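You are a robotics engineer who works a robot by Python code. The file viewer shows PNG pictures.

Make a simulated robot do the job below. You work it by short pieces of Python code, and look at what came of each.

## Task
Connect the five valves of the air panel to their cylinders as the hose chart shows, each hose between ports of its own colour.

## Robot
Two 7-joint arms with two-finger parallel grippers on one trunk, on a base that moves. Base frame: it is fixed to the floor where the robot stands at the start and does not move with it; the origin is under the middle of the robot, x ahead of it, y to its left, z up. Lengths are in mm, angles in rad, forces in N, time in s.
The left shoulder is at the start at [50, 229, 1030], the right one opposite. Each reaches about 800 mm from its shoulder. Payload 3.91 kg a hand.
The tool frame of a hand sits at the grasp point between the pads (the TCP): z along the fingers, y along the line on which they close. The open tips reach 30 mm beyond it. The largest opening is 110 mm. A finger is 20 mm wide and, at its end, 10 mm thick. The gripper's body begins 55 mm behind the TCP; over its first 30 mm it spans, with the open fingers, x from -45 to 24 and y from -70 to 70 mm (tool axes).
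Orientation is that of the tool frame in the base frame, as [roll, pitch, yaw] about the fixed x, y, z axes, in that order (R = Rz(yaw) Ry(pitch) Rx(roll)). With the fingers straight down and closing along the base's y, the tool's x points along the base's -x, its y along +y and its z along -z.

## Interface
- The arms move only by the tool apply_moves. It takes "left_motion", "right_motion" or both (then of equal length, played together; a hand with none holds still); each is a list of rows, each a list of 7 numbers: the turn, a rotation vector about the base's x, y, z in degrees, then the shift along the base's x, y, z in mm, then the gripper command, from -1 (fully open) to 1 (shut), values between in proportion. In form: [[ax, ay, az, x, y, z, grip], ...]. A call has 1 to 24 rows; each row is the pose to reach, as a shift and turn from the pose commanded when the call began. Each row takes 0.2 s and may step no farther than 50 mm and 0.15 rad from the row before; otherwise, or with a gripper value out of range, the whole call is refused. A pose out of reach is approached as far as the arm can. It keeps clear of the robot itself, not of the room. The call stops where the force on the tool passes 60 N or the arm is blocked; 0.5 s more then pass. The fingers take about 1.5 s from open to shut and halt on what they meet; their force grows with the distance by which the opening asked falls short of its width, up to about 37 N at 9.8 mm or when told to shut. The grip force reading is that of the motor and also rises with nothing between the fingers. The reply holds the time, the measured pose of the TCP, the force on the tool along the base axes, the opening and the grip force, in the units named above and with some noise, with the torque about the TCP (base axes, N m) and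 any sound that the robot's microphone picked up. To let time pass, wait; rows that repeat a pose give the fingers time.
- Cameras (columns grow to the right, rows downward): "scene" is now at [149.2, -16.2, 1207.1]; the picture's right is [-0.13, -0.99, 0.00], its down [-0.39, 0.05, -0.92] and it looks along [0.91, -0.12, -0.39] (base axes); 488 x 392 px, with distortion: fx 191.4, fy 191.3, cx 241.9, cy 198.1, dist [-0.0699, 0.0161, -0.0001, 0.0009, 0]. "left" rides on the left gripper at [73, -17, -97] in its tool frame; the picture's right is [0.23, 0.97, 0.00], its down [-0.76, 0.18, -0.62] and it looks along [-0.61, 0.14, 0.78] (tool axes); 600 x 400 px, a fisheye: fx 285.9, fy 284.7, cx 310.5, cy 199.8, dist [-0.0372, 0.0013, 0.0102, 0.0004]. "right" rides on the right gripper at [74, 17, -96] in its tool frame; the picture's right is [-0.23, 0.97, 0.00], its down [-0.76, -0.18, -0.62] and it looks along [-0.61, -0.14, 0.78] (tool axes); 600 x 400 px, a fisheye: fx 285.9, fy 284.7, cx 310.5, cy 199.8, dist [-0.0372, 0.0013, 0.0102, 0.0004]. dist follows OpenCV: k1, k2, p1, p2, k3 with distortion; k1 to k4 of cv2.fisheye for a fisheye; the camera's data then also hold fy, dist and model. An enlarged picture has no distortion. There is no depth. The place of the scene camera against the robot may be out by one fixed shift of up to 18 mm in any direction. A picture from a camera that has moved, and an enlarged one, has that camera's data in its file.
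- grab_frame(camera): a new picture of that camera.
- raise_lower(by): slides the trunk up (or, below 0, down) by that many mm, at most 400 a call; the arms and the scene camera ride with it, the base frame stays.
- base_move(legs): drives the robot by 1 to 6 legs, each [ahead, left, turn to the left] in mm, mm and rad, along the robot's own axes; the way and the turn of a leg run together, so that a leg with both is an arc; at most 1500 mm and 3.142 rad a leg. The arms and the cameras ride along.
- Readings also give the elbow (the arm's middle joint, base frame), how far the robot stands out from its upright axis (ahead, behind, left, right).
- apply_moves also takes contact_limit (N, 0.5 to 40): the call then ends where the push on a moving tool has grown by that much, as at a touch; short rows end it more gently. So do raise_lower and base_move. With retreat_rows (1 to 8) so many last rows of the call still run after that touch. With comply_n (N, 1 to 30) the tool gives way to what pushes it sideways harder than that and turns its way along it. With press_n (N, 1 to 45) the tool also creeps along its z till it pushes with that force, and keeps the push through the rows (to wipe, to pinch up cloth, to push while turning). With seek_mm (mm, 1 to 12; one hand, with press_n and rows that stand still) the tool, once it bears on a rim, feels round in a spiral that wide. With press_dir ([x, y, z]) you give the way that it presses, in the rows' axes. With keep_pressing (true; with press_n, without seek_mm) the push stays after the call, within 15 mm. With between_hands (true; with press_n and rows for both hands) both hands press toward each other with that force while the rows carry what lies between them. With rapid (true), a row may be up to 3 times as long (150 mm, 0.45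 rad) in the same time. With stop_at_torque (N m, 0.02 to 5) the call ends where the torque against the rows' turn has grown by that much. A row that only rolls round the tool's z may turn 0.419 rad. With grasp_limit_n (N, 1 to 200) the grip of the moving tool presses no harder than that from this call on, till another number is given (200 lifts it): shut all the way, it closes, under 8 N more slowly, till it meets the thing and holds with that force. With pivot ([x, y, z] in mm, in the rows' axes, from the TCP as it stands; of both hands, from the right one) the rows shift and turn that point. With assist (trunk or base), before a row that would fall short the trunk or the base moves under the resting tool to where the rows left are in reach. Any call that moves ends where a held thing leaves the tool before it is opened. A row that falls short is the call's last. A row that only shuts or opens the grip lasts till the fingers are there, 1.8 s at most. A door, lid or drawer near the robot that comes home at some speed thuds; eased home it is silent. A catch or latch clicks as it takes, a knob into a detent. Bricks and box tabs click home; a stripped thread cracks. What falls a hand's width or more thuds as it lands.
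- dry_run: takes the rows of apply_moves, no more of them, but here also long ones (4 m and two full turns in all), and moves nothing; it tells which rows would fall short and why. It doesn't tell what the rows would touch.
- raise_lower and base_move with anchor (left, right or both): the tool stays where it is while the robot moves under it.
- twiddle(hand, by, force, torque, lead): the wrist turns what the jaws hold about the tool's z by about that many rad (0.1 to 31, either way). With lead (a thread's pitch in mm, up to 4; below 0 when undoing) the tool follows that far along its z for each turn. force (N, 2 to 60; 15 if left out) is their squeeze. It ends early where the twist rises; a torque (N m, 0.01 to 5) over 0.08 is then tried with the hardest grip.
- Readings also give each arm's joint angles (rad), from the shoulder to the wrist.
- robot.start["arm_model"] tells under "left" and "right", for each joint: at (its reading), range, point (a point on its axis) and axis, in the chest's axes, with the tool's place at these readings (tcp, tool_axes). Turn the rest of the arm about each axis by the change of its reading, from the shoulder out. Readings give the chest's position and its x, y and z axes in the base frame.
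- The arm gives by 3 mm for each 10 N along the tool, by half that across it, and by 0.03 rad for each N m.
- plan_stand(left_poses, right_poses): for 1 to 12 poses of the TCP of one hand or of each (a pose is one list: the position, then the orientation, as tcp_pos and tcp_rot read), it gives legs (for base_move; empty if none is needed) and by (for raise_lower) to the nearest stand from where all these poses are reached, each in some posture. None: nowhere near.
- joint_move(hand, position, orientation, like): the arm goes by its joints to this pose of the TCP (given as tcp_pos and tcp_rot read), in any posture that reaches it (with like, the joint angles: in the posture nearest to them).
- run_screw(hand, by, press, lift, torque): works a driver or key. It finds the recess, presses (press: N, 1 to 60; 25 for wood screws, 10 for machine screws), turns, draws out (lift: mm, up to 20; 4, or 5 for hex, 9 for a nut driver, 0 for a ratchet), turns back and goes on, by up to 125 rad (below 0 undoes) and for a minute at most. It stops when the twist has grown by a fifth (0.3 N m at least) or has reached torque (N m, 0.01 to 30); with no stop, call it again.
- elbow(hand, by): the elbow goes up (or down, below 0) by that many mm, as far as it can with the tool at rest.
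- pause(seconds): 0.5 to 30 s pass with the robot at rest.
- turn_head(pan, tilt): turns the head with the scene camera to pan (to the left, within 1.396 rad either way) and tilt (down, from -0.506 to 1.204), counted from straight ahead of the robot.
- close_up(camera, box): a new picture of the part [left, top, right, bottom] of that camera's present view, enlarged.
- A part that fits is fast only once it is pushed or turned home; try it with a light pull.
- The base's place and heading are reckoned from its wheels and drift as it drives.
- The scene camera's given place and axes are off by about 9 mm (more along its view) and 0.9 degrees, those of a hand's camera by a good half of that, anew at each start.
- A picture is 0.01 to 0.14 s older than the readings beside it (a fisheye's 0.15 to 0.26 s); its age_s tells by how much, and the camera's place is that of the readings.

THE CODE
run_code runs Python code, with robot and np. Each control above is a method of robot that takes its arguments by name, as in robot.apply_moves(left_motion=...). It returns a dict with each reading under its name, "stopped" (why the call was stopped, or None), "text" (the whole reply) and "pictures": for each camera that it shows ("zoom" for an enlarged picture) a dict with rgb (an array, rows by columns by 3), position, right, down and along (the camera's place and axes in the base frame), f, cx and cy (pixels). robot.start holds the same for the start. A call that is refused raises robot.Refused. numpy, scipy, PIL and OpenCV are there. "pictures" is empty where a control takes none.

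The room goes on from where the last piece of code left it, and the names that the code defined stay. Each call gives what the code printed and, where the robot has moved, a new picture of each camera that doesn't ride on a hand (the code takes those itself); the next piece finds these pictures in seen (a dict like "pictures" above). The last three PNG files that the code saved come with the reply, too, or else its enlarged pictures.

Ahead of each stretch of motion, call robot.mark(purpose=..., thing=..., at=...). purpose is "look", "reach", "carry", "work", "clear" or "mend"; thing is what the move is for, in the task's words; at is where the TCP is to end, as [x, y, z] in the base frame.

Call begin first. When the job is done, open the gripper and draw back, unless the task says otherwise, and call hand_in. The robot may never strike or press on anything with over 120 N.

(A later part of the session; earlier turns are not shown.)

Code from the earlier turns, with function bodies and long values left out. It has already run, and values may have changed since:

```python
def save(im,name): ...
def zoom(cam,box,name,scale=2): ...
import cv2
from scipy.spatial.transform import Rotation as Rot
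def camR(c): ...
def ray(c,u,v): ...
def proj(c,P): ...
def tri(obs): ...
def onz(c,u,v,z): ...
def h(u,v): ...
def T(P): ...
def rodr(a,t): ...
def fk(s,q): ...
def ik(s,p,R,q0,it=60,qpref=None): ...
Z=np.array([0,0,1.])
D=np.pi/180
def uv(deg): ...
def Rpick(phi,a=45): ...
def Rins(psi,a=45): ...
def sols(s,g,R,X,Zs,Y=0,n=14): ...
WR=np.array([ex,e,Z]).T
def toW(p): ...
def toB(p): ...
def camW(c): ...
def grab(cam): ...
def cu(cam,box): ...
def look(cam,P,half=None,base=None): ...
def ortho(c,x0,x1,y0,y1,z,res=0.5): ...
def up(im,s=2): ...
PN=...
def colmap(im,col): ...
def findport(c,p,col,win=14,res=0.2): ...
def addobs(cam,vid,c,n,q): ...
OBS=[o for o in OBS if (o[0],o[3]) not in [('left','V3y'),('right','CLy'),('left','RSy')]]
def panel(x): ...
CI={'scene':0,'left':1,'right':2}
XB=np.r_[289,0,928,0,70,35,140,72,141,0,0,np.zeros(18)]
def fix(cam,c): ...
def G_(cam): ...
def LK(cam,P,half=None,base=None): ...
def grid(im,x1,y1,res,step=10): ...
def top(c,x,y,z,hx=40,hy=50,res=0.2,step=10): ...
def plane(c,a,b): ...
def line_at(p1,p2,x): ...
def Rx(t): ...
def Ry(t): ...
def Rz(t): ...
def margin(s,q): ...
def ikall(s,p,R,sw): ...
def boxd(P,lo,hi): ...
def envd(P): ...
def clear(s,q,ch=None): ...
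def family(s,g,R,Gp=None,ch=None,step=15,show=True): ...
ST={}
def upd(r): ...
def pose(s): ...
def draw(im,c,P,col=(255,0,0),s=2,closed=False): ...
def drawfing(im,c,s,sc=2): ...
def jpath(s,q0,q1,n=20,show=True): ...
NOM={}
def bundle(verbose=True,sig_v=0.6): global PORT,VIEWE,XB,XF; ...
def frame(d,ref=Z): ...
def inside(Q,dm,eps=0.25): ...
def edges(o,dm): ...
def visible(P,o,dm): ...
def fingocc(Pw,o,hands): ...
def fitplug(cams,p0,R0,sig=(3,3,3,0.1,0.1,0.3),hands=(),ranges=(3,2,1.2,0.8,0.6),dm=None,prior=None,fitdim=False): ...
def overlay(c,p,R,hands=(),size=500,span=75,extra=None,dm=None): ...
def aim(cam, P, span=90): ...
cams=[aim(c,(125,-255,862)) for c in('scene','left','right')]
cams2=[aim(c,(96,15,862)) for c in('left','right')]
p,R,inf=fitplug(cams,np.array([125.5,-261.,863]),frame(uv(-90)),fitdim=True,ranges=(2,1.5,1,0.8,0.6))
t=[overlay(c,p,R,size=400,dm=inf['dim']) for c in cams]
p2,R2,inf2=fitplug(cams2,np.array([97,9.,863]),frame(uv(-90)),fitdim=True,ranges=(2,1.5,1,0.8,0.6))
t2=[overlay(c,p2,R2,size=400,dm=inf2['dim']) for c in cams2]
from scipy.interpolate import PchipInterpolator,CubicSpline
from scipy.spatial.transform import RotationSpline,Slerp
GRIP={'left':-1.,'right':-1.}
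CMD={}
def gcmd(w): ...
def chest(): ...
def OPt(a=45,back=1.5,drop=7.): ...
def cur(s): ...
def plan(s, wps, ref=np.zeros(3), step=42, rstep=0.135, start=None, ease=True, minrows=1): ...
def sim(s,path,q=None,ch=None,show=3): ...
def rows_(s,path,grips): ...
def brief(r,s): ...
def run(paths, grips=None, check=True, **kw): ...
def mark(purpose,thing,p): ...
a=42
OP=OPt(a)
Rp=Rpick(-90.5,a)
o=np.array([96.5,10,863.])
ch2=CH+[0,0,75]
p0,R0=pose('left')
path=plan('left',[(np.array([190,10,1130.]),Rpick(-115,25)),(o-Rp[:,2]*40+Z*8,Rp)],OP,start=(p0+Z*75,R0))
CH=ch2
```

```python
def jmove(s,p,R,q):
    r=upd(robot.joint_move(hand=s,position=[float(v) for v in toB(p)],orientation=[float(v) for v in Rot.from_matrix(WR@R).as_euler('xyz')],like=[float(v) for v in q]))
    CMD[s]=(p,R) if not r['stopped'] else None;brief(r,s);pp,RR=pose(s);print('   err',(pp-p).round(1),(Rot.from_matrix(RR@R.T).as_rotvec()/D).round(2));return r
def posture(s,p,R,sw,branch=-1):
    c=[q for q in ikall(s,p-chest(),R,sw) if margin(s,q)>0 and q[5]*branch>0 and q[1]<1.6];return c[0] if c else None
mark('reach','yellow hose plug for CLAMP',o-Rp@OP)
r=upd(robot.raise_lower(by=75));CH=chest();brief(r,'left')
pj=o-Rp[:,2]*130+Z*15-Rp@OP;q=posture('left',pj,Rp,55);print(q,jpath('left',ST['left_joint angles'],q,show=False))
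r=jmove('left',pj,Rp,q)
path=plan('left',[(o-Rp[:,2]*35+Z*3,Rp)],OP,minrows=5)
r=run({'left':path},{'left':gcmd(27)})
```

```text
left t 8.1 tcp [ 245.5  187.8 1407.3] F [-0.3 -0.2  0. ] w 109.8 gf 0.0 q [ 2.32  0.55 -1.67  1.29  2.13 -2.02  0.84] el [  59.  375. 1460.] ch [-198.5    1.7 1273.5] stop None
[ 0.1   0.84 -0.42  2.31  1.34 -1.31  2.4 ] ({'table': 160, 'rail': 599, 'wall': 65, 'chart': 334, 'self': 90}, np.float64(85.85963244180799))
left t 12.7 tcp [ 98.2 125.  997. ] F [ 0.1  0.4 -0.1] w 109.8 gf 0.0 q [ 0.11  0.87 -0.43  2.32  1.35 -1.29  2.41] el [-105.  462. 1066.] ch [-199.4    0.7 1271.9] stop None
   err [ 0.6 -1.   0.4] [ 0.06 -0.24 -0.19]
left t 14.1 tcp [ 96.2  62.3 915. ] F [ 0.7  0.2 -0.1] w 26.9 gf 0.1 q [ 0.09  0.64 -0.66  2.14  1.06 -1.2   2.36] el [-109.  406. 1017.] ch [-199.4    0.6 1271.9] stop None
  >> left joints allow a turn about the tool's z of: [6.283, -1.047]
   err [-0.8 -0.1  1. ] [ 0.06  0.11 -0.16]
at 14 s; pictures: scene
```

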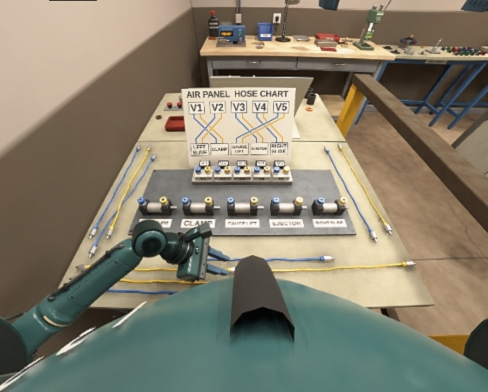

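```python
import time
def unfix(cam,c):
    e=XB[11+6*CI[cam]:17+6*CI[cam]];d=dict(c);R=camR(c)@Rot.from_rotvec(e[3:]).as_matrix().T
    d['position']=c['position']-R@e[:3];d['right'],d['down'],d['along']=R.T;return d
USED=set();VID=[1]
def inview(c,P,m=25):
    u=proj(c,P)[0];H,W_=c['rgb'].shape[:2];return ((np.array(P)-c['position'])@c['along']>5) and m<u[0]<W_-m and m<u[1]<H-m
def survey(cams,names=None,add=True,thr=0.85,win=6,minel=18):
    VID[0]+=1;tiles=[];out={}
    for cam in cams:
        base=G_(cam);zs=[];out[cam]=[]
        for n in names or PN:
            if n in USED:continue
            P=PORT[n];d=base['position']-P
            if d[2]/np.linalg.norm(d)<np.sin(minel*D) or (P-base['position'])@base['along']<0.42*np.linalg.norm(d):continue
            c=next((z for z in zs if all(inview(z,P+v,5) for v in 18*np.array([[1,1,0],[1,-1,0],[-1,1,0],[-1,-1,0]]))),None)
            if c is None:c=aim(cam,P,60);zs.append(c)
            if not inview(c,P,8):continue
            q,s,im=findport(c,P,n[-1],win=win)
            if s>thr:
                tiles.append(im);out[cam].append((n,q,c))
                if add:
                    dd=(q-c['position'])@camR(c);u=unfix(cam,c);u.pop('rgb');OBS.append((cam,VID[0],u,n,dd/np.linalg.norm(dd)))
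        if out[cam]:print(cam,len(out[cam]),'mean off',np.mean([q-PORT[n] for n,q,c in out[cam]],0))
    if tiles:
        tiles+=[tiles[0]*0]*(-len(tiles)%10);save(np.vstack([np.hstack(tiles[i:i+10]) for i in range(0,len(tiles),10)]),'ports.png')
    return out
t0=time.time();_=survey(['scene','left','right']);print(time.time()-t0);bundle()
def hand(s): p,R=pose(s);return (p,R,ST[s+'_gripper_width'])
def camtool(s,c):
    R=camR(c)@Rot.from_rotvec(XB[14+6*CI[s]:17+6*CI[s]]).as_matrix().T;pos=c['position']-R@XB[11+6*CI[s]:14+6*CI[s]]
    Rt=R@NOM[s][1].T;return pos-Rt@NOM[s][0],Rt
c=aim('left',o,80);print(camtool('left',c)[0],pose('left')[0])
p,R,inf=fitplug([c],o,frame(uv(-90.5)),hands=[hand('left')],sig=(3,3,3,0.02,0.1,0.03),ranges=(4,3,2,1.2,0.8,0.6));print(p,R[:,2],inf)
save(np.hstack([c['rgb'],overlay(c,p,R,[hand('left')],size=600)]),'a.png')
save(up(cu('left',[0,0,600,400])['rgb']),'b.png')
```

```text
scene 19 mean off [0.17 0.1  0.  ]
right 18 mean off [-1.65  0.34  0.  ]
19.377295970916748
panel [294.26  -2.55 931.26  -0.01  71.82  35.88 144.59  73.81 143.66   0.93   0.05] yaw -0.009222534245562993 
 sd [1.79 0.57 3.19 0.   0.27 0.16 0.54 0.29 0.59 0.53 0.06]
finger [ 2.56 -0.01  9.72] [0.89 1.4  0.22] [0.31 0.09 0.14 0.45 0.09 0.22 0.33 0.17]
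scene [ -4.76  -3.51 -10.6 ] [0.22 0.49 0.14] sd [1.03 1.53 1.98] [0.18 0.11 0.1 ]
left [-7.19 -3.86  1.32] [-0.08  0.15 -0.  ] sd [0.43 0.93 2.1 ] [0.2  0.13 0.11]
right [-0.62  7.32  2.64] [0.04 0.55 0.07] sd [0.36 0.91 2.  ] [0.18 0.11 0.1 ]
('left', 1) 17 rms 0.08 [-0.22  0.1  -0.06] [ 0.04  0.01 -0.01]
('right', 1) 16 rms 0.09 [-0.27 -0.01  0.27] [ 0.05  0.04 -0.02]
('right', 2) 18 rms 0.09 [ 0.47 -0.11 -0.23] [-0.02 -0.05  0.02]
('scene', 0) 5 rms 0.1 [-2.33  1.94 -0.22] [-0.02  0.04 -0.01]
('scene', 1) 20 rms 0.1 [ 0.23 -0.03  0.2 ] [ 0.01 -0.01 -0.01]
('scene', 2) 19 rms 0.11 [-0.2   0.03 -0.09] [-0.   -0.02 -0.  ]
[ 94.87  61.96 913.58] [ 96.19  62.34 915.  ]
[ 96.15  12.64 862.15] [-0.01 -1.    0.01] {'x': array([-0.37, -0.85, -2.64, -0.01, -0.  , -0.03]), 'sd': array([0.15, 0.8 , 0.26, 0.01, 0.01, 0.01]), 'n': [114], 'cost': np.float64(0.054565377887329), 'dim': {'rs': np.float64(3.3), 'ls': np.float64(12.8), 'rh': np.float64(8.9), 'lh': np.float64(21.6), 'rc': np.float64(6.2), 'lc': np.float64(9.5)}}
at 14 s; pictures: ports.png, a.png, b.png
```

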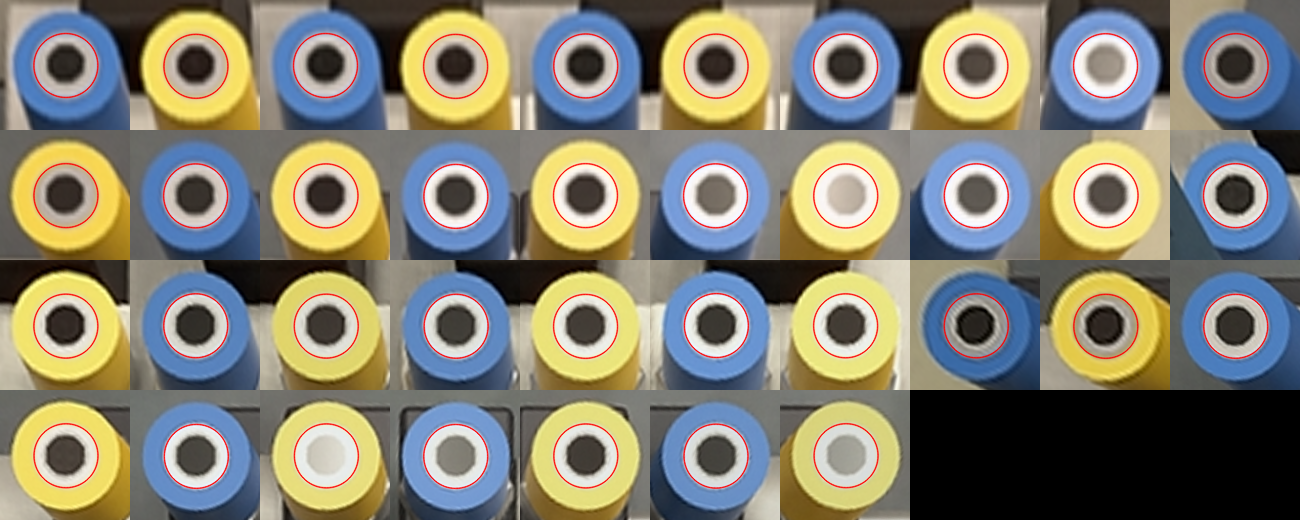

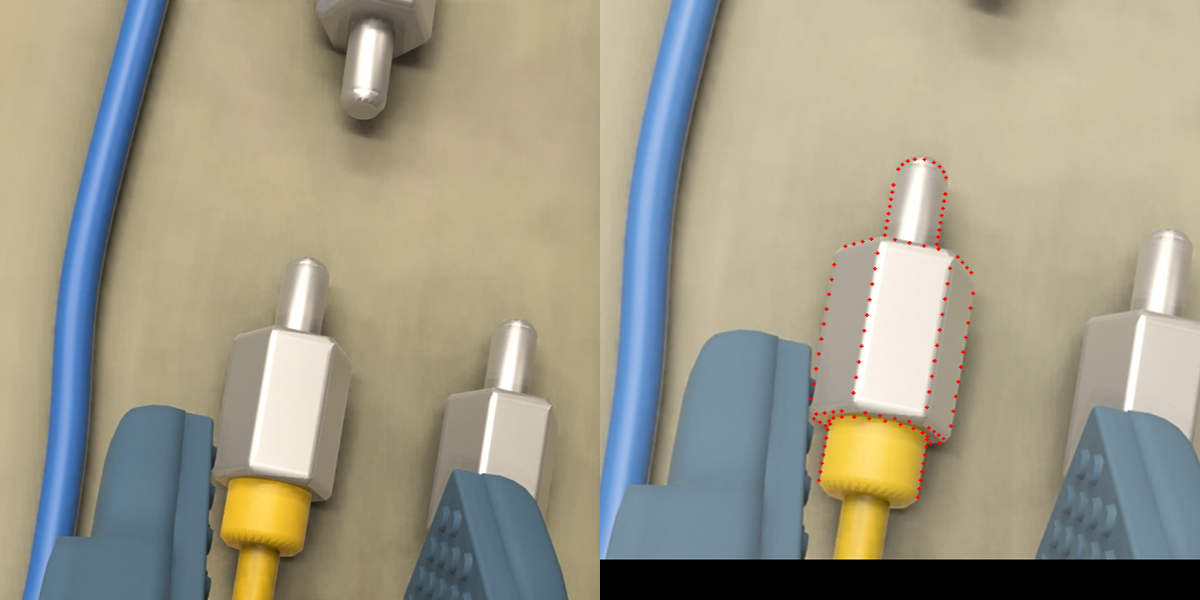

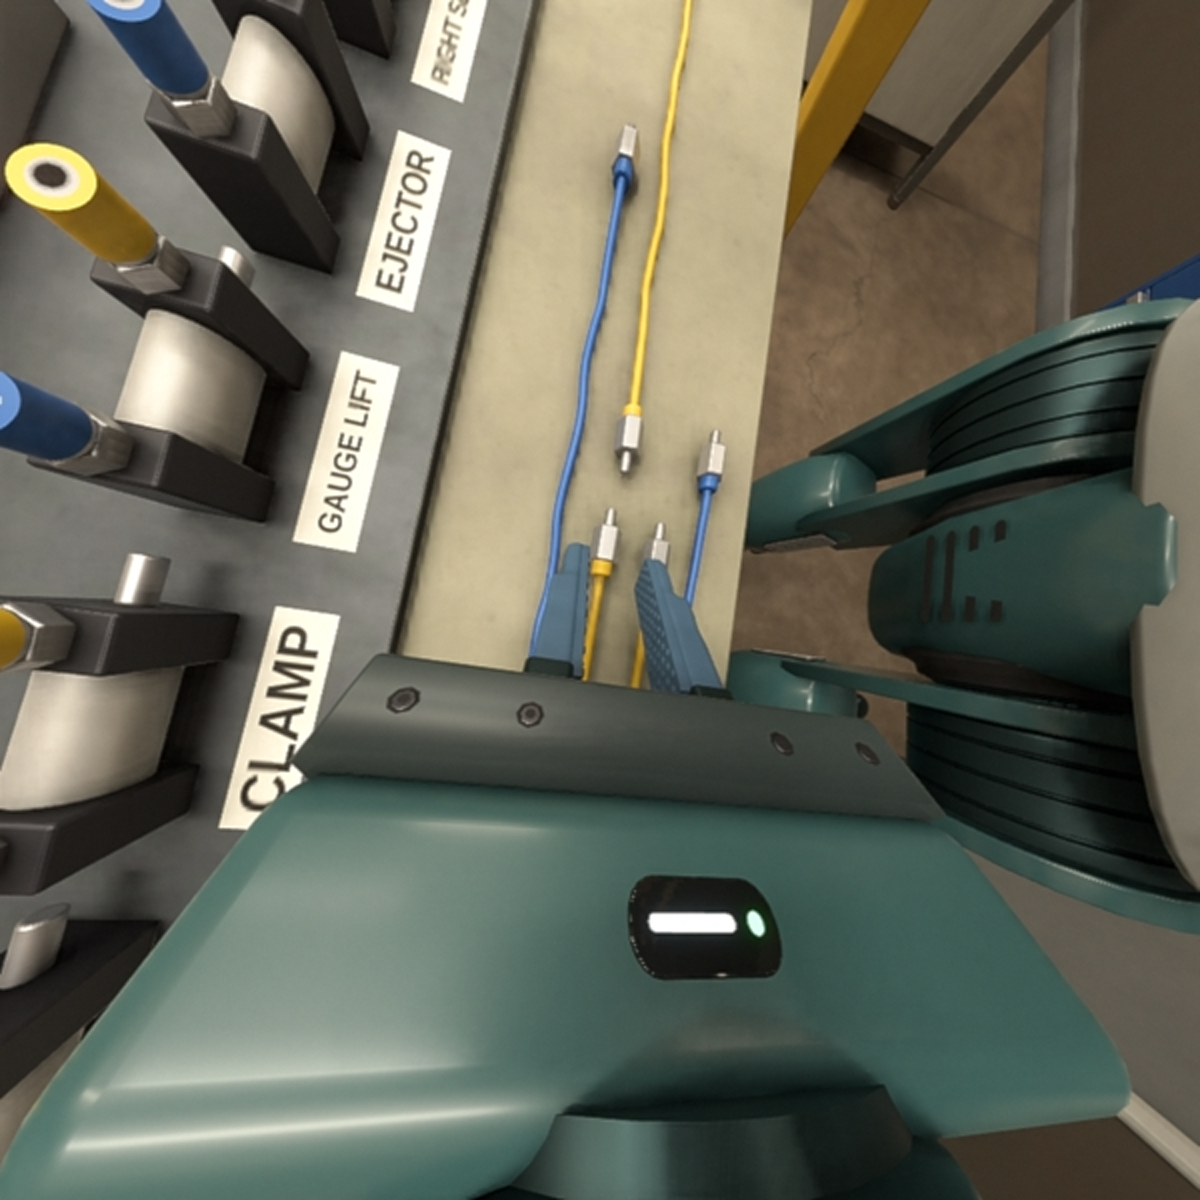

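```python
for i in range(4):
    c=aim('left',o,80);pt,Rt=camtool('left',c)
    p,R,inf=fitplug([c],np.array([96,12.6,862.2]),frame(uv(-90.5)),hands=[hand('left')],sig=(3,3,3,0.02,0.1,0.03),ranges=(1.5,1,0.6))
    print(c['position'],pt,p,(p-pt)@Rt,R[:,2]);time.sleep(0.3)
cr_=aim('right',o,80);cs_=aim('scene',o,80)
p,R,inf=fitplug([c,cr_],np.array([96,12.6,862.2]),frame(uv(-90.5)),hands=[hand('left')],sig=(3,3,3,0.02,0.1,0.03),ranges=(2,1.5,1,0.6));print(p,inf)
save(np.hstack([overlay(cc,p,R,[hand('left')],size=500,span=110) for cc in(c,cr_,cs_)]),'a.png')
```

```text
[ 119.67   69.42 1032.27] [ 94.87  61.96 913.58] [ 96.15  12.64 862.15] [ 2.35 -2.01 71.2 ] [-0.01 -1.    0.01]
[ 119.67   69.42 1032.27] [ 94.87  61.96 913.58] [ 96.15  12.65 862.19] [ 2.36 -2.02 71.17] [-0.01 -1.    0.01]
[ 119.67   69.42 1032.27] [ 94.87  61.96 913.58] [ 96.15  12.64 862.18] [ 2.36 -2.01 71.18] [-0.01 -1.    0.01]
[ 119.67   69.42 1032.27] [ 94.87  61.96 913.58] [ 96.15  12.64 862.14] [ 2.34 -2.01 71.21] [-0.01 -1.    0.01]
[ 95.71  11.97 859.84] {'x': array([-0.28, -2.36,  0.63,  0.  , -0.01, -0.04]), 'sd': array([0.08, 0.29, 0.09, 0.01, 0.  , 0.01]), 'n': [108, 108], 'cost': np.float64(0.08902412144177552), 'dim': {'rs': np.float64(3.3), 'ls': np.float64(12.8), 'rh': np.float64(8.9), 'lh': np.float64(21.6), 'rc': np.float64(6.2), 'lc': np.float64(9.5)}}
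at 14 s; pictures: a.png
```

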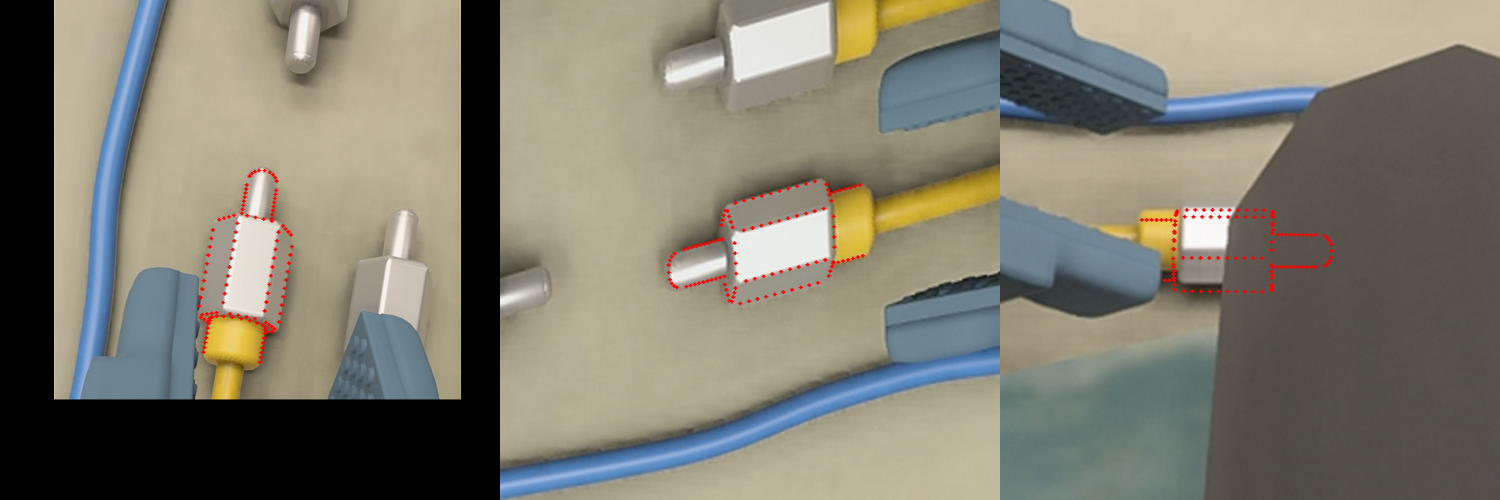

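```python
pc,Rc=cur('left');dt=np.array([2.35,-2.0,71.2])-OP-[0,1,0];pg=pc+Rt@dt;print(pg)
mark('reach','yellow hose plug for CLAMP',pg)
path=[(pc+(pg+Z*3-pc)*t,Rc) for t in(0.35,0.7,0.92,1)]+[(pg+Z*(3-k),Rc) for k in range(1,9)]
r=run({'left':path},contact_limit=3)
c=aim('left',o,70);pt,Rt=camtool('left',c);print(pt)
p,R,inf=fitplug([c],np.array([96,12.6,862.2]),frame(uv(-90.5)),hands=[hand('left')],sig=(3,3,3,0.02,0.1,0.03),ranges=(3,2,1.5,1,0.6));print(p,(p-pt)@Rt)
print('corner',pt+Rt@[-10,0,30])
save(np.hstack([c['rgb'],overlay(c,p,R,[hand('left')],size=600)]),'a.png')
```

```text
[ 99.64  42.05 884.6 ]
left t 17.3 tcp [100.8  41.6 880.9] F [-1.4  0.4  3.3] w 26.4 gf 0.0 q [ 0.09  0.57 -0.72  2.02  1.01 -1.16  2.31] el [-109.  383. 1007.] ch [-199.6    0.6 1271.9] stop None
  >> left joints allow a turn about the tool's z of: [6.283, -1.047]
   err [ 1.2 -0.5  1.3] [-0.05  0.03 -0.19]
[ 99.82  41.59 881.75]
[ 97.26  12.33 864.44] [10.2   2.17 32.45]
corner [ 99.67  28.96 852.76]
at 17 s; pictures: scene, a.png
```

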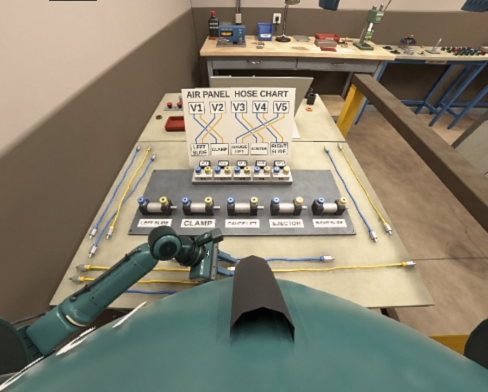

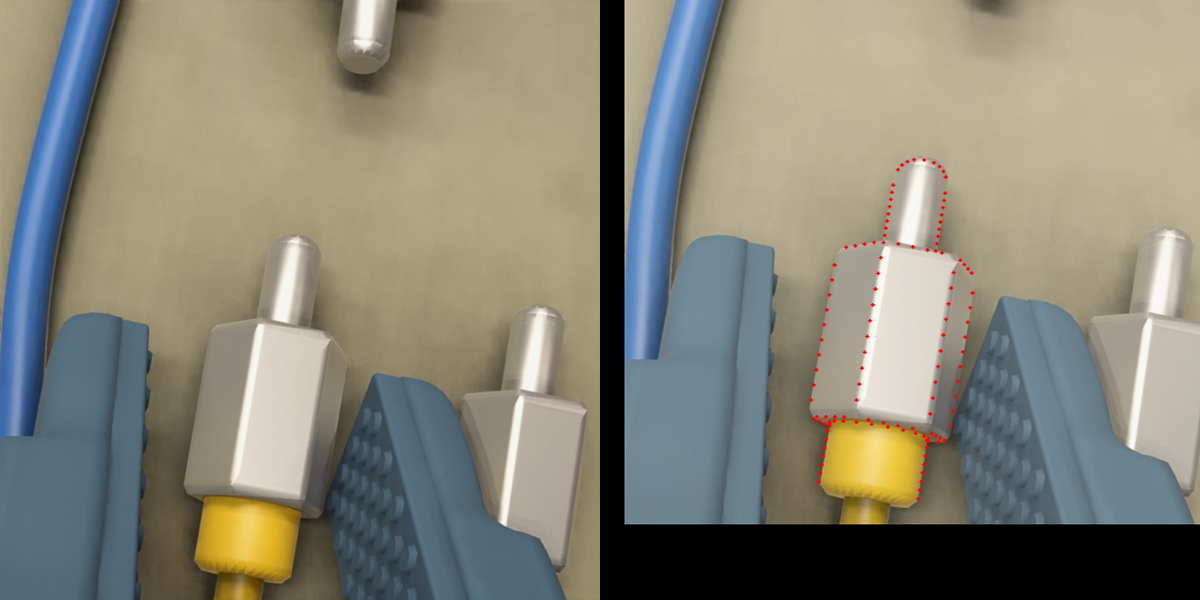

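```python
pc,Rc=cur('left');mark('reach','yellow hose plug for CLAMP',pc+[-1,0,2.5])
r=run({'left':[(pc+[-1,0,2.3],Rc)]*3},{'left':1.})
def inhand(s,OPg,Rg,others=(),ranges=(3,2,1.5,1,0.6),sig=(1,3,3,0.1,0.05,0.5),name='a.png',span=70):
    p,R=pose(s);c=aim(s,p+R@OPg,span);pt,Rt=camtool(s,c);H=[(pt,Rt,ST[s+'_gripper_width'])]
    cams=[c]+[aim(k,pt+Rt@OPg,span) for k in others];best=None
    for roll in(0,np.pi/6):
        p,R,inf=fitplug(cams,pt+Rt@OPg,Rt@Rg@Rz(roll),hands=H,sig=sig,ranges=ranges)
        print('  roll',roll,'cost',round(inf['cost'],4),inf['n'],(p-pt)@Rt,(Rt.T@R)[:,2],'x',inf['x'])
        if best is None or inf['cost']<best[2]['cost']:best=(p,R,inf)
    p,R,inf=best
    save(np.hstack([cv2.resize(c['rgb'],(500,500))]+[overlay(k,p,R,H,size=500) for k in cams]),name)
    return (p-pt)@Rt,Rt.T@R,pt,Rt
def RG(a): return Rpick(0,a).T@frame(uv(0))
OPm,RGm,pt,Rt=inhand('left',OP,RG(42));print(OPm,RGm[:,2],RG(42)[:,2])
```

```text
left t 18.0 tcp [100.2  41.9 881.4] F [ 0.2 -0.7  0.5] w 17.0 gf 37.4 q [ 0.09  0.57 -0.72  2.03  1.   -1.16  2.32] el [-109.  383. 1007.] ch [-199.4    0.6 1271.8] stop None
  >> left joints allow a turn about the tool's z of: [6.283, -1.047]
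   err [ 1.5 -0.1 -0.5] [ 0.06 -0.03 -0.26]
  roll 0 cost 0.0771 [89] [10.04 -1.1  33.23] [ 0.74 -0.    0.68] x [ 1.1   4.01  0.69  0.01  0.   -0.05]
  roll 0.5235987755982988 cost 0.1017 [81] [ 9.51  0.47 34.52] [0.76 0.04 0.65] x [ 0.94  2.57  1.16 -0.04 -0.02  0.35]
[10.04 -1.1  33.23] [ 0.74 -0.    0.68] [0.74 0.   0.67]
at 18 s; pictures: scene, a.png
```

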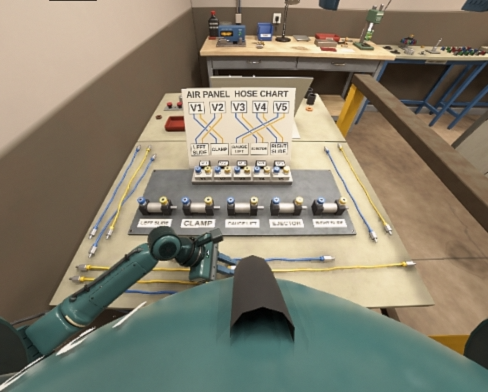

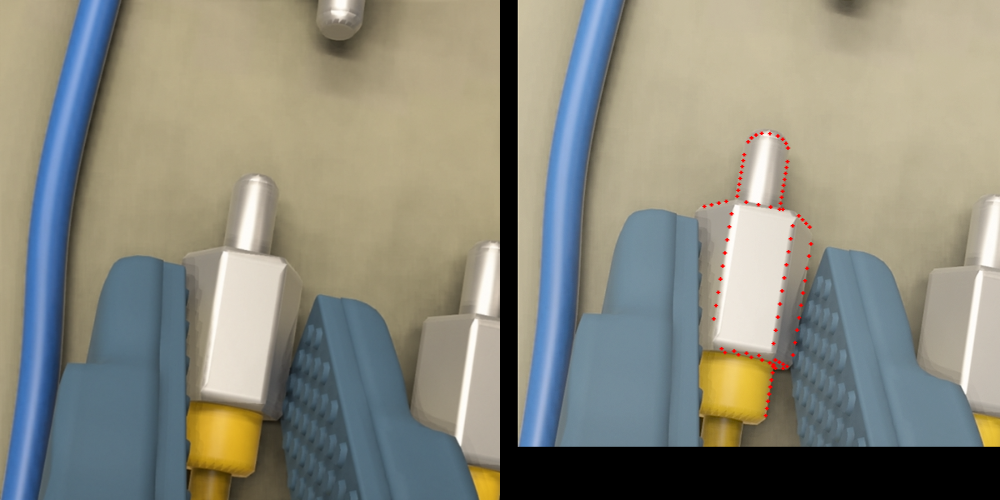

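```python
d=ray(c,*proj(c,np.array([97.26,12.33,864.44]))[0]);pz=c['position']+d*(861-c['position'][2])/d[2]
p,R,inf=fitplug([c],pz,frame(uv(-90.5)),sig=(1,0.05,1,0.005,0.05,0.05),ranges=(1.2,0.8,0.6,0.5),fitdim=True,hands=[(np.array([99.82,41.59,881.75]),Rt,26.4)]);print(p,inf)
save(overlay(c,p,R,size=900,span=55,dm=inf['dim']),'a.png')
def Rfor(Rg,psi):
    # tool orientation that stands the held plug upright, fingers pointing to azimuth psi
    d=Rg[:,2];u=np.array([0,0,1.])-d[2]*d;u/=np.linalg.norm(u)
    return np.array([-Z,uv(psi),np.cross(-Z,uv(psi))]).T@np.array([d,u,np.cross(d,u)])
print(Rfor(RG(42),0),Rins(0,42))
OPm=np.array([7.6,0,35.]);Ri=Rfor(RG(42),-10);pc,Rc=cur('left');o1=pc+Rc@OPm
Rmid=Slerp([0,1],Rot.from_matrix([Rc,Ri]))
hover=PORT['CLy']+Z*(12.8+14)
path=plan('left',[(o1+[3,10,45],Rmid(0.05).as_matrix()),(np.array([190,70,985.]),Rmid(0.6).as_matrix()),(hover+[-8,0,22],Rmid(0.97).as_matrix()),(hover,Ri)],OPm)
sim('left',path)
```

```text
[ 96.57  11.35 861.  ] {'x': array([-0.01,  0.  ,  0.04, -0.  , -0.  , -0.03]), 'sd': array([0.07, 0.05, 0.13, 0.  , 0.  , 0.02]), 'n': [119], 'cost': np.float64(0.03302979612277749), 'dim': {'rs': np.float64(3.53), 'ls': np.float64(13.01), 'rh': np.float64(9.1), 'lh': np.float64(22.24), 'rc': np.float64(6.25), 'lc': np.float64(9.5)}}
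[[-0.67  0.    0.74]
 [ 0.    1.    0.  ]
 [-0.74  0.   -0.67]] [[-0.67 -0.    0.74]
 [-0.    1.    0.  ]
 [-0.74  0.   -0.67]]
2 [110.  58. 954.] [ 0.28  0.61 -0.74  2.22  0.97 -1.41  2.34] [ -63.  397. 1025.] 0.0
5 [134.  67. 994.] [ 0.51  0.59 -0.84  2.27  0.9  -1.6   2.2 ] [  -8.  391. 1047.] 0.0
8 [ 165.   75. 1015.] [ 0.69  0.58 -0.95  2.27  0.8  -1.69  1.97] [  30.  386. 1072.] 0.0
11 [ 199.   87. 1018.] [ 0.79  0.62 -1.09  2.25  0.63 -1.65  1.7 ] [  45.  395. 1094.] 0.0
14 [ 242.  105. 1015.] [ 0.86  0.69 -1.21  2.2   0.44 -1.48  1.41] [  45.  413. 1114.] 0.0
17 [275. 109. 987.] [ 0.86  0.72 -1.34  2.1   0.21 -1.27  1.24] [  40.  418. 1114.] 0.0
rows 18 clear {'table': 70, 'rail': 527, 'wall': 102, 'chart': 315, 'self': 83} err 0.0
at 18 s; pictures: a.png
```

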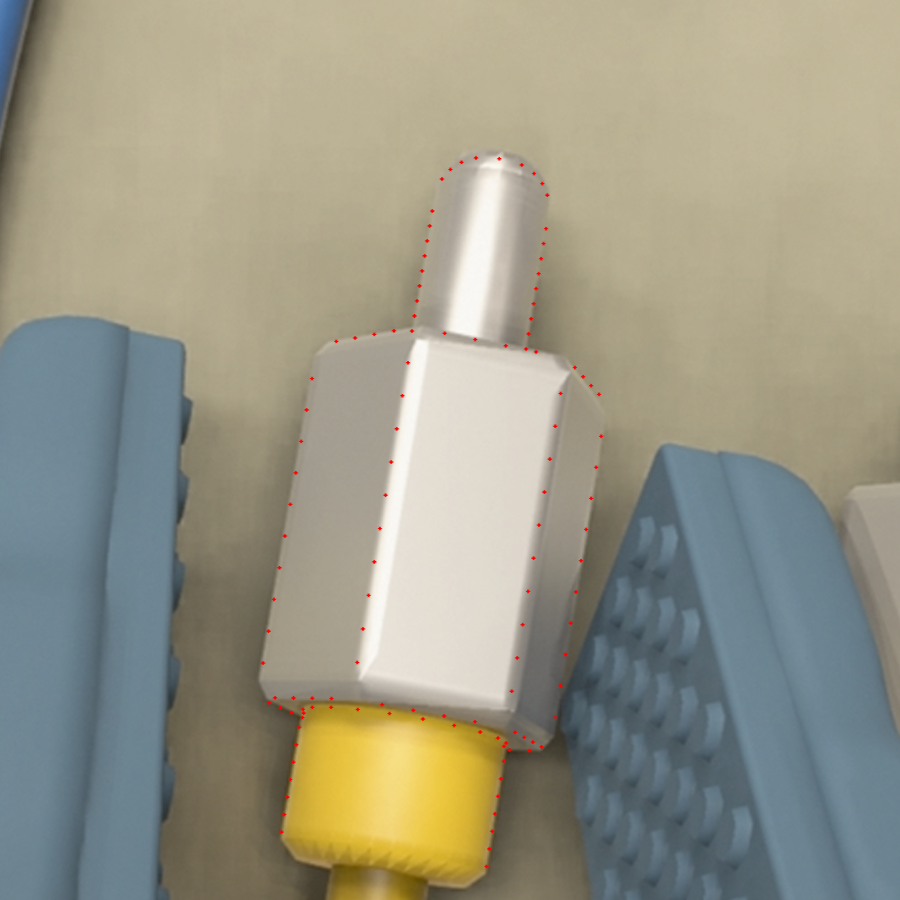

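```python
DIM=dict(rs=3.52,ls=13.05,rh=9.12,lh=22.2,rc=6.25,lc=9.5)
mark('carry','yellow hose plug to CLAMP yellow port',path[-1][0])
r=run({'left':path})
OPm,RGm,pt,Rt=inhand('left',OPm,RG(42),others=('scene','right'),sig=(0.5,3,3,0.1,0.05,0.3),span=90)
save(up(aim('scene',(200,200,920),500)['rgb']),'b.png')
save(up(cu('left',[0,0,600,400])['rgb']),'c.png')
```

```text
left t 22.1 tcp [273.5 109.5 987.8] F [ 0.6 -0.2  0.2] w 17.0 gf 37.1 q [ 0.84  0.72 -1.32  2.11  0.2  -1.28  1.23] el [  43.  421. 1110.] ch [-199.3    0.7 1272.3] stop None
  >> left joints allow a turn about the tool's z of: [5.236, -2.793]
   err [-1.2  0.7  0.7] [-0.2  -0.1  -0.17]
  roll 0 cost 0.0834 [88, 0, 28] [ 9.   -0.78 35.98] [ 0.77 -0.02  0.64] x [ 0.78  0.21  1.7  -0.04  0.02 -0.01]
  roll 0.5235987755982988 cost 0.0998 [71, 0, 23] [ 8.84 -0.72 36.31] [ 0.77 -0.02  0.64] x [ 0.55 -0.48  1.8  -0.02  0.03  0.08]
at 22 s; pictures: scene, a.png, b.png, c.png
```

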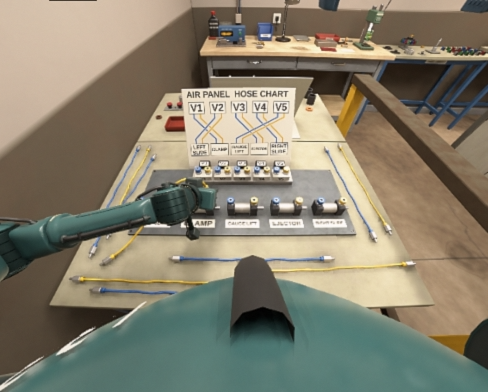

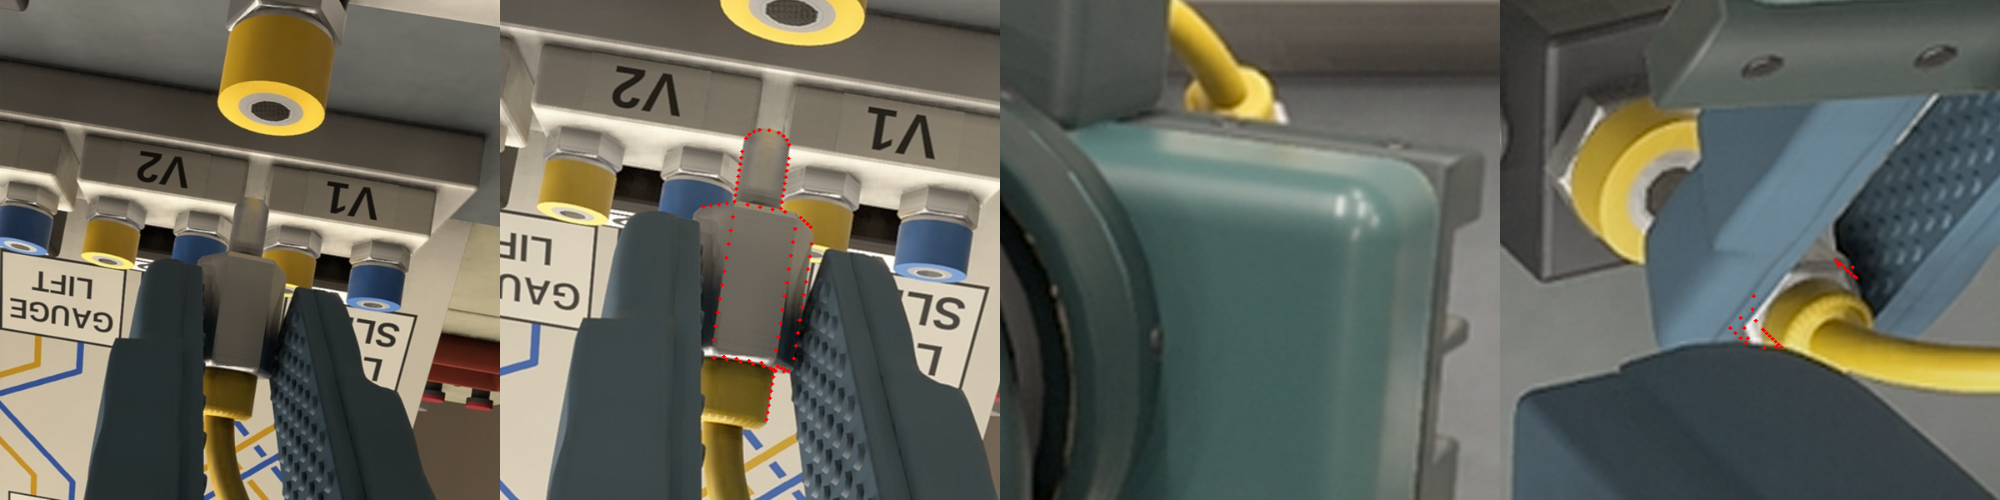

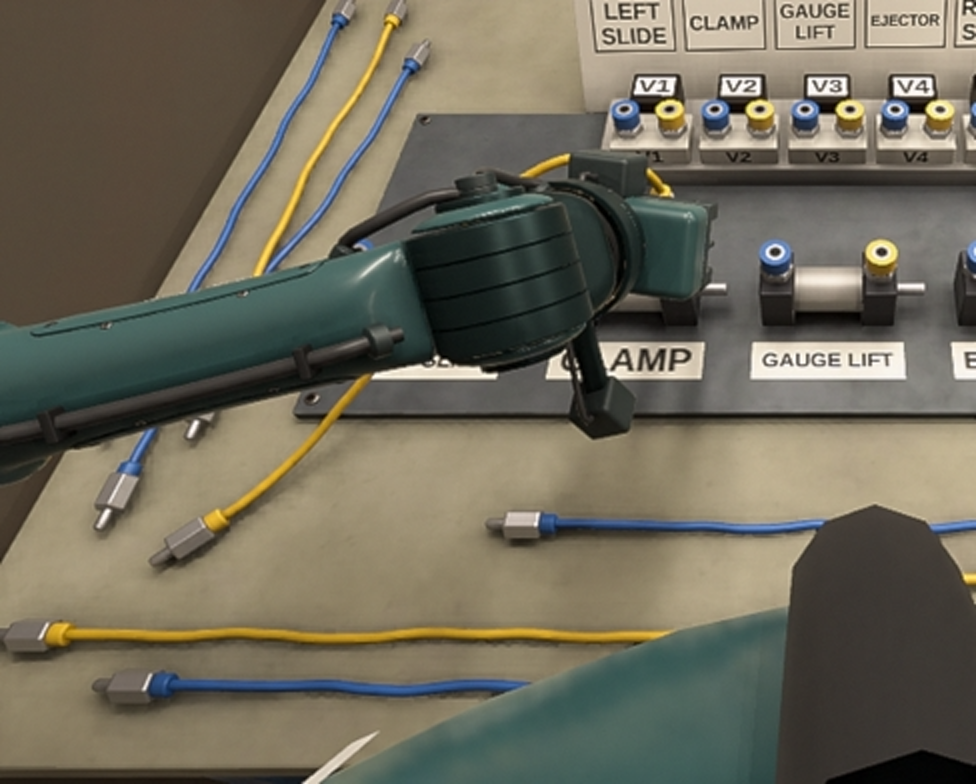

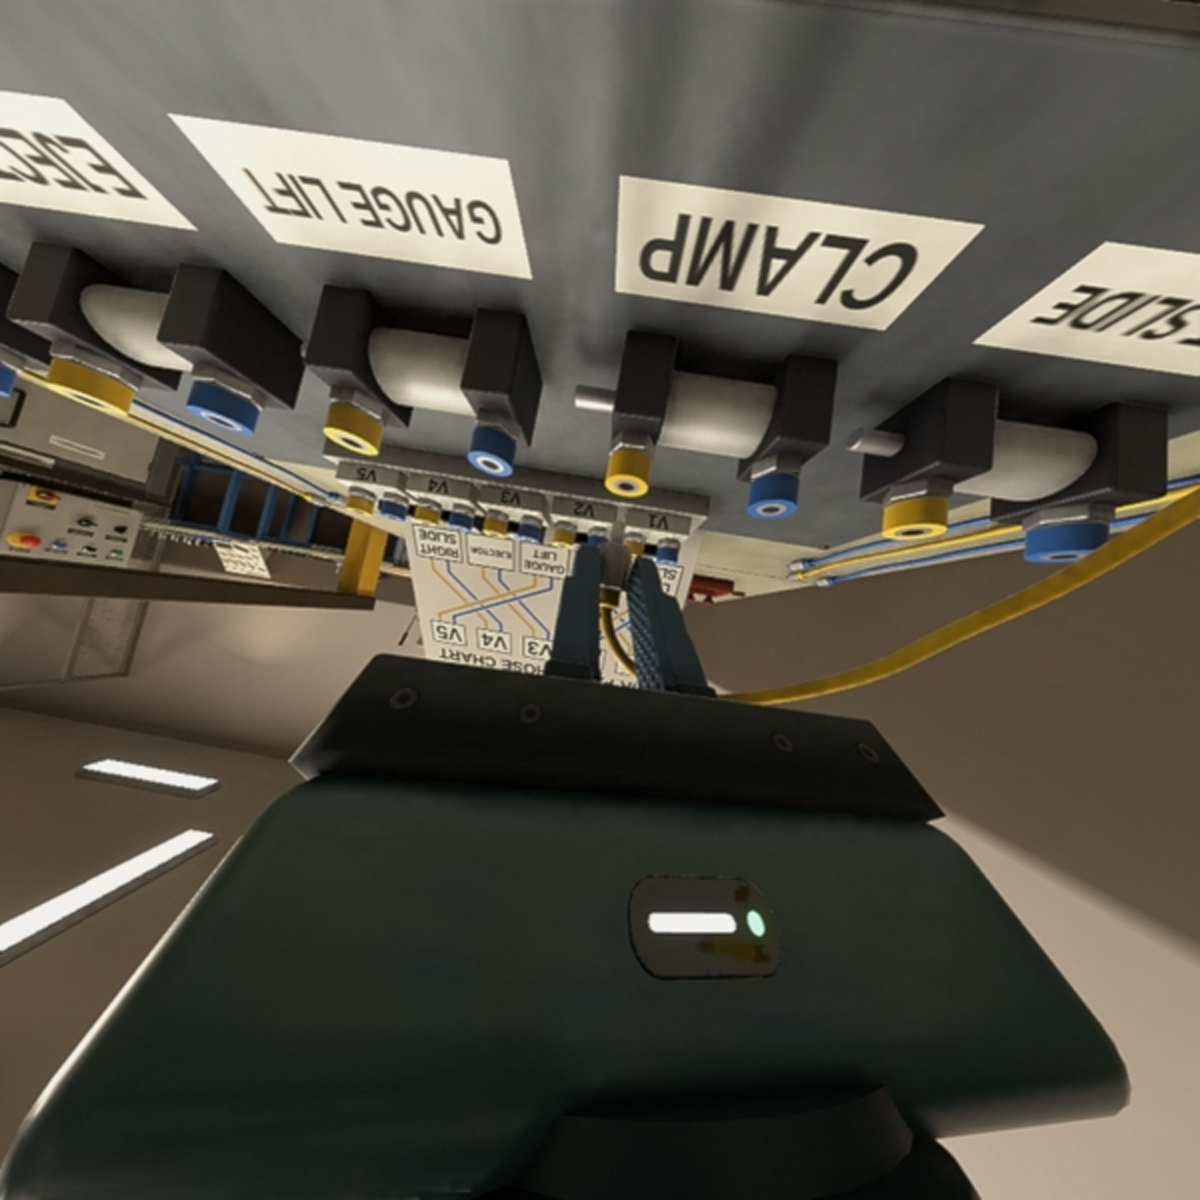

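```python
out=survey(['left'],minel=9,thr=0.8,win=10)
for n,q,c_ in out['left']:print(n,q-PORT[n])
bundle()
OPm,RGm,pt,Rt=inhand('left',OPm,RG(42),sig=(0.5,3,3,0.1,0.05,0.1),span=90,ranges=(1.5,1,0.6))
ve=VIEWE[('left',VID[0])];print('tip',pt+Rt@(OPm+RGm[:,2]*13)+ve[:3],'port',PORT['CLy'],'dir',Rt@RGm[:,2])
```

```text
panel [294.26  -2.55 931.26  -0.01  71.82  35.88 144.59  73.81 143.66   0.93   0.05] yaw -0.009222508697783599 
 sd [1.79 0.57 3.19 0.   0.27 0.16 0.54 0.29 0.59 0.53 0.06]
finger [ 2.56 -0.01  9.72] [0.89 1.4  0.22] [0.31 0.09 0.14 0.45 0.09 0.22 0.33 0.17]
scene [ -4.76  -3.51 -10.6 ] [0.22 0.49 0.14] sd [1.03 1.53 1.98] [0.18 0.11 0.1 ]
left [-7.19 -3.86  1.32] [-0.08  0.15 -0.  ] sd [0.43 0.93 2.1 ] [0.2  0.13 0.11]
right [-0.62  7.32  2.64] [0.04 0.55 0.07] sd [0.36 0.91 2.  ] [0.18 0.11 0.1 ]
('left', 1) 17 rms 0.08 [-0.22  0.1  -0.06] [ 0.04  0.01 -0.01]
('right', 1) 16 rms 0.09 [-0.27 -0.01  0.27] [ 0.05  0.04 -0.02]
('right', 2) 18 rms 0.09 [ 0.47 -0.11 -0.23] [-0.02 -0.05  0.02]
('scene', 0) 5 rms 0.1 [-2.33  1.94 -0.22] [-0.02  0.04 -0.01]
('scene', 1) 20 rms 0.1 [ 0.23 -0.03  0.2 ] [ 0.01 -0.01 -0.01]
('scene', 2) 19 rms 0.11 [-0.2   0.03 -0.09] [-0.   -0.02 -0.  ]
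  roll 0 cost 0.0379 [90] [ 9.47 -1.03 34.96] [ 0.76 -0.02  0.65] x [ 0.25  1.08 -0.33 -0.02  0.02 -0.  ]
  roll 0.5235987755982988 cost 0.0675 [73] [ 9.22 -0.91 35.53] [ 0.76 -0.02  0.65] x [ 0.36  0.36 -0.14 -0.01  0.03  0.08]
Traceback (most recent call last):
  File "code33", line 5, in <module>
    ve=VIEWE[('left',VID[0])];print('tip',pt+Rt@(OPm+RGm[:,2]*13)+ve[:3],'port',PORT['CLy'],'dir',Rt@RGm[:,2])
       ~~~~~^^^^^^^^^^^^^^^^^
KeyError: ('left', 3)
at 22 s; pictures: a.png
```

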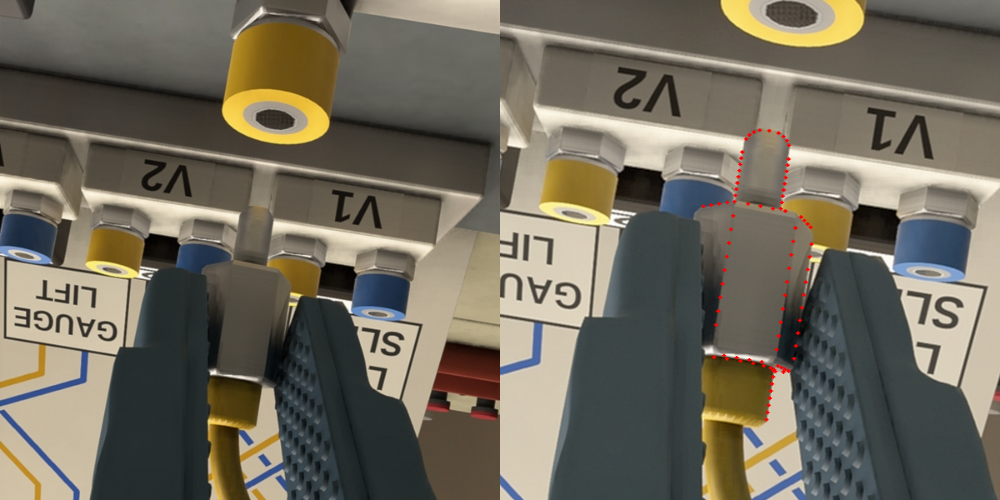

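```python
t=[]
for n in ['CLy','CLb','GLb','GLy','LSy','V1b','V2y','V3b']:
    c_=aim('left',PORT[n],60);q,s,im=findport(c_,PORT[n],n[-1],win=30);print(n,q-PORT[n],s,c_['position'],inview(c_,PORT[n],8))
    t.append(top(c_,*PORT[n],hx=50,hy=25))
save(np.hstack(t[:4]),'a.png');save(np.hstack(t[4:]),'b.png')
```

```text
CLy [-15.78   0.96   0.  ] 0.9705855846405029 [151.84 106.78 995.13] True
CLb [-15.98  -4.69   0.  ] 0.9851121306419373 [151.84 106.78 995.13] True
GLb [-15.54   6.24   0.  ] 0.9909772872924805 [151.84 106.78 995.13] True
GLy [-15.27  11.58   0.  ] 0.9530081748962402 [151.84 106.78 995.13] True
LSy [-16.39 -10.47   0.  ] 0.7665206789970398 [151.84 106.78 995.13] True
V1b [-27.66  -3.13   0.  ] 0.9356328845024109 [151.84 106.78 995.13] True
V2y [-27.05   5.26   0.  ] 0.9427526593208313 [151.84 106.78 995.13] True
V3b [-26.92   8.01   0.  ] 0.9594520926475525 [151.84 106.78 995.13] True
at 22 s; pictures: a.png, b.png
```

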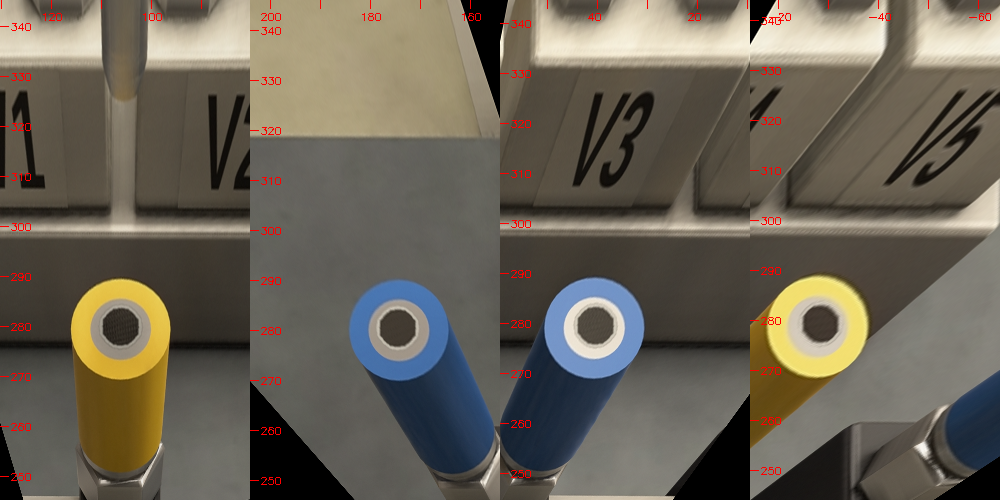

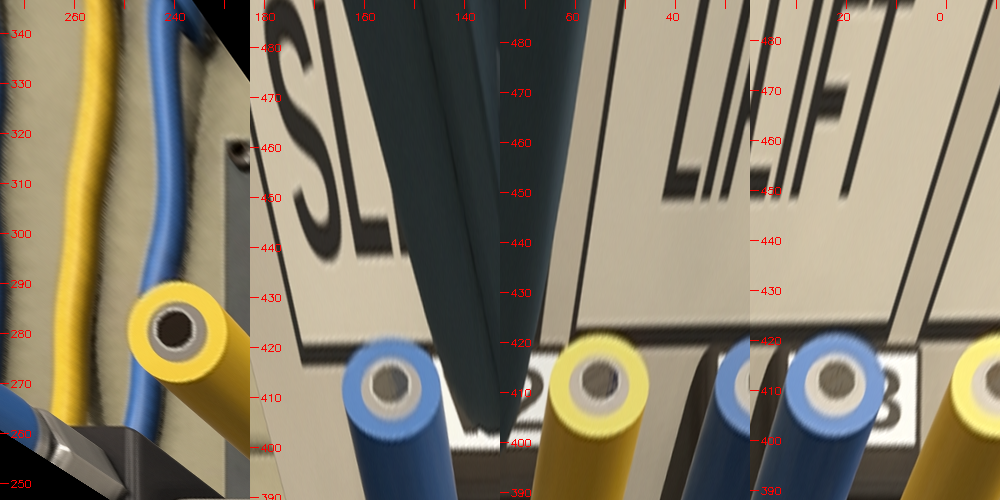

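```python
out=survey(['left'],minel=9,thr=0.88,win=34)
for n,q,c_ in out['left']:print(n,q-PORT[n])
bundle()
OPm,RGm,pt,Rt=inhand('left',np.array([8,0,35.]),RG(42),sig=(0.5,3,3,0.1,0.05,0.1),span=90,ranges=(2.5,1.5,1,0.6))
ve=VIEWE[('left',VID[0])];print('tip',pt+Rt@(OPm+RGm[:,2]*13)+ve[:3],'port',PORT['CLy'],'dir',Rt@RGm[:,2])
```

```text
left 8 mean off [-21.34   4.7    0.  ]
V1b [-27.66  -3.13   0.  ]
V2y [-27.05   5.26   0.  ]
V3b [-26.92   8.01   0.  ]
V4b [-26.53  13.4    0.  ]
CLb [-15.98  -4.69   0.  ]
CLy [-15.78   0.96   0.  ]
GLb [-15.54   6.24   0.  ]
GLy [-15.26  11.58   0.  ]
panel [294.17  -2.3  924.62  -0.01  72.1   36.02 145.15  74.1  144.23   0.11   0.05] yaw -0.008905242703430603 
 sd [1.18 0.46 0.97 0.   0.13 0.1  0.26 0.15 0.31 0.4  0.06]
finger [1.16 0.77 9.47] [0.61 1.23 0.18] [0.3  0.04 0.07 0.52 0.14 0.2  0.29 0.21]
scene [-4.91 -2.46 -7.85] [-0.09  0.48  0.14] sd [0.97 1.34 1.56] [0.14 0.1  0.09]
left [-7.21 -4.07  5.83] [0.22 0.23 0.05] sd [0.37 0.88 1.19] [0.15 0.11 0.08]
right [-0.5   6.97  6.64] [0.34 0.52 0.01] sd [0.34 0.88 1.28] [0.14 0.1  0.09]
('left', 1) 17 rms 0.09 [-0.43  0.19 -0.24] [0.04 0.05 0.  ]
('left', 4) 8 rms 0.03 [ 0.42 -0.12  0.09] [ 0.   -0.02 -0.01]
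('right', 1) 16 rms 0.09 [-0.44  0.02  0.25] [ 0.05  0.06 -0.02]
('right', 2) 18 rms 0.09 [ 0.47 -0.1  -0.1 ] [-0.02 -0.05  0.02]
('scene', 0) 5 rms 0.1 [-5.98  2.32 -0.03] [ 0.01  0.02 -0.05]
('scene', 1) 20 rms 0.1 [ 0.11 -0.04  0.09] [ 0.    0.01 -0.  ]
('scene', 2) 19 rms 0.11 [-0.07  0.03 -0.08] [-0.01 -0.01 -0.  ]
  roll 0 cost 0.049 [88] [ 7.8  -0.46 38.53] [ 0.76 -0.02  0.65] x [ 0.46 -2.75  2.22 -0.03  0.02  0.  ]
  roll 0.5235987755982988 cost 0.0693 [75] [ 8.36 -0.69 37.53] [ 0.75 -0.01  0.66] x [-0.22 -1.77  1.96 -0.01  0.02  0.08]
tip [296.19 105.45 943.08] port [295.13 105.8  924.62] dir [-0.03 -0.01 -1.  ]
at 22 s; pictures: ports.png, a.png
```

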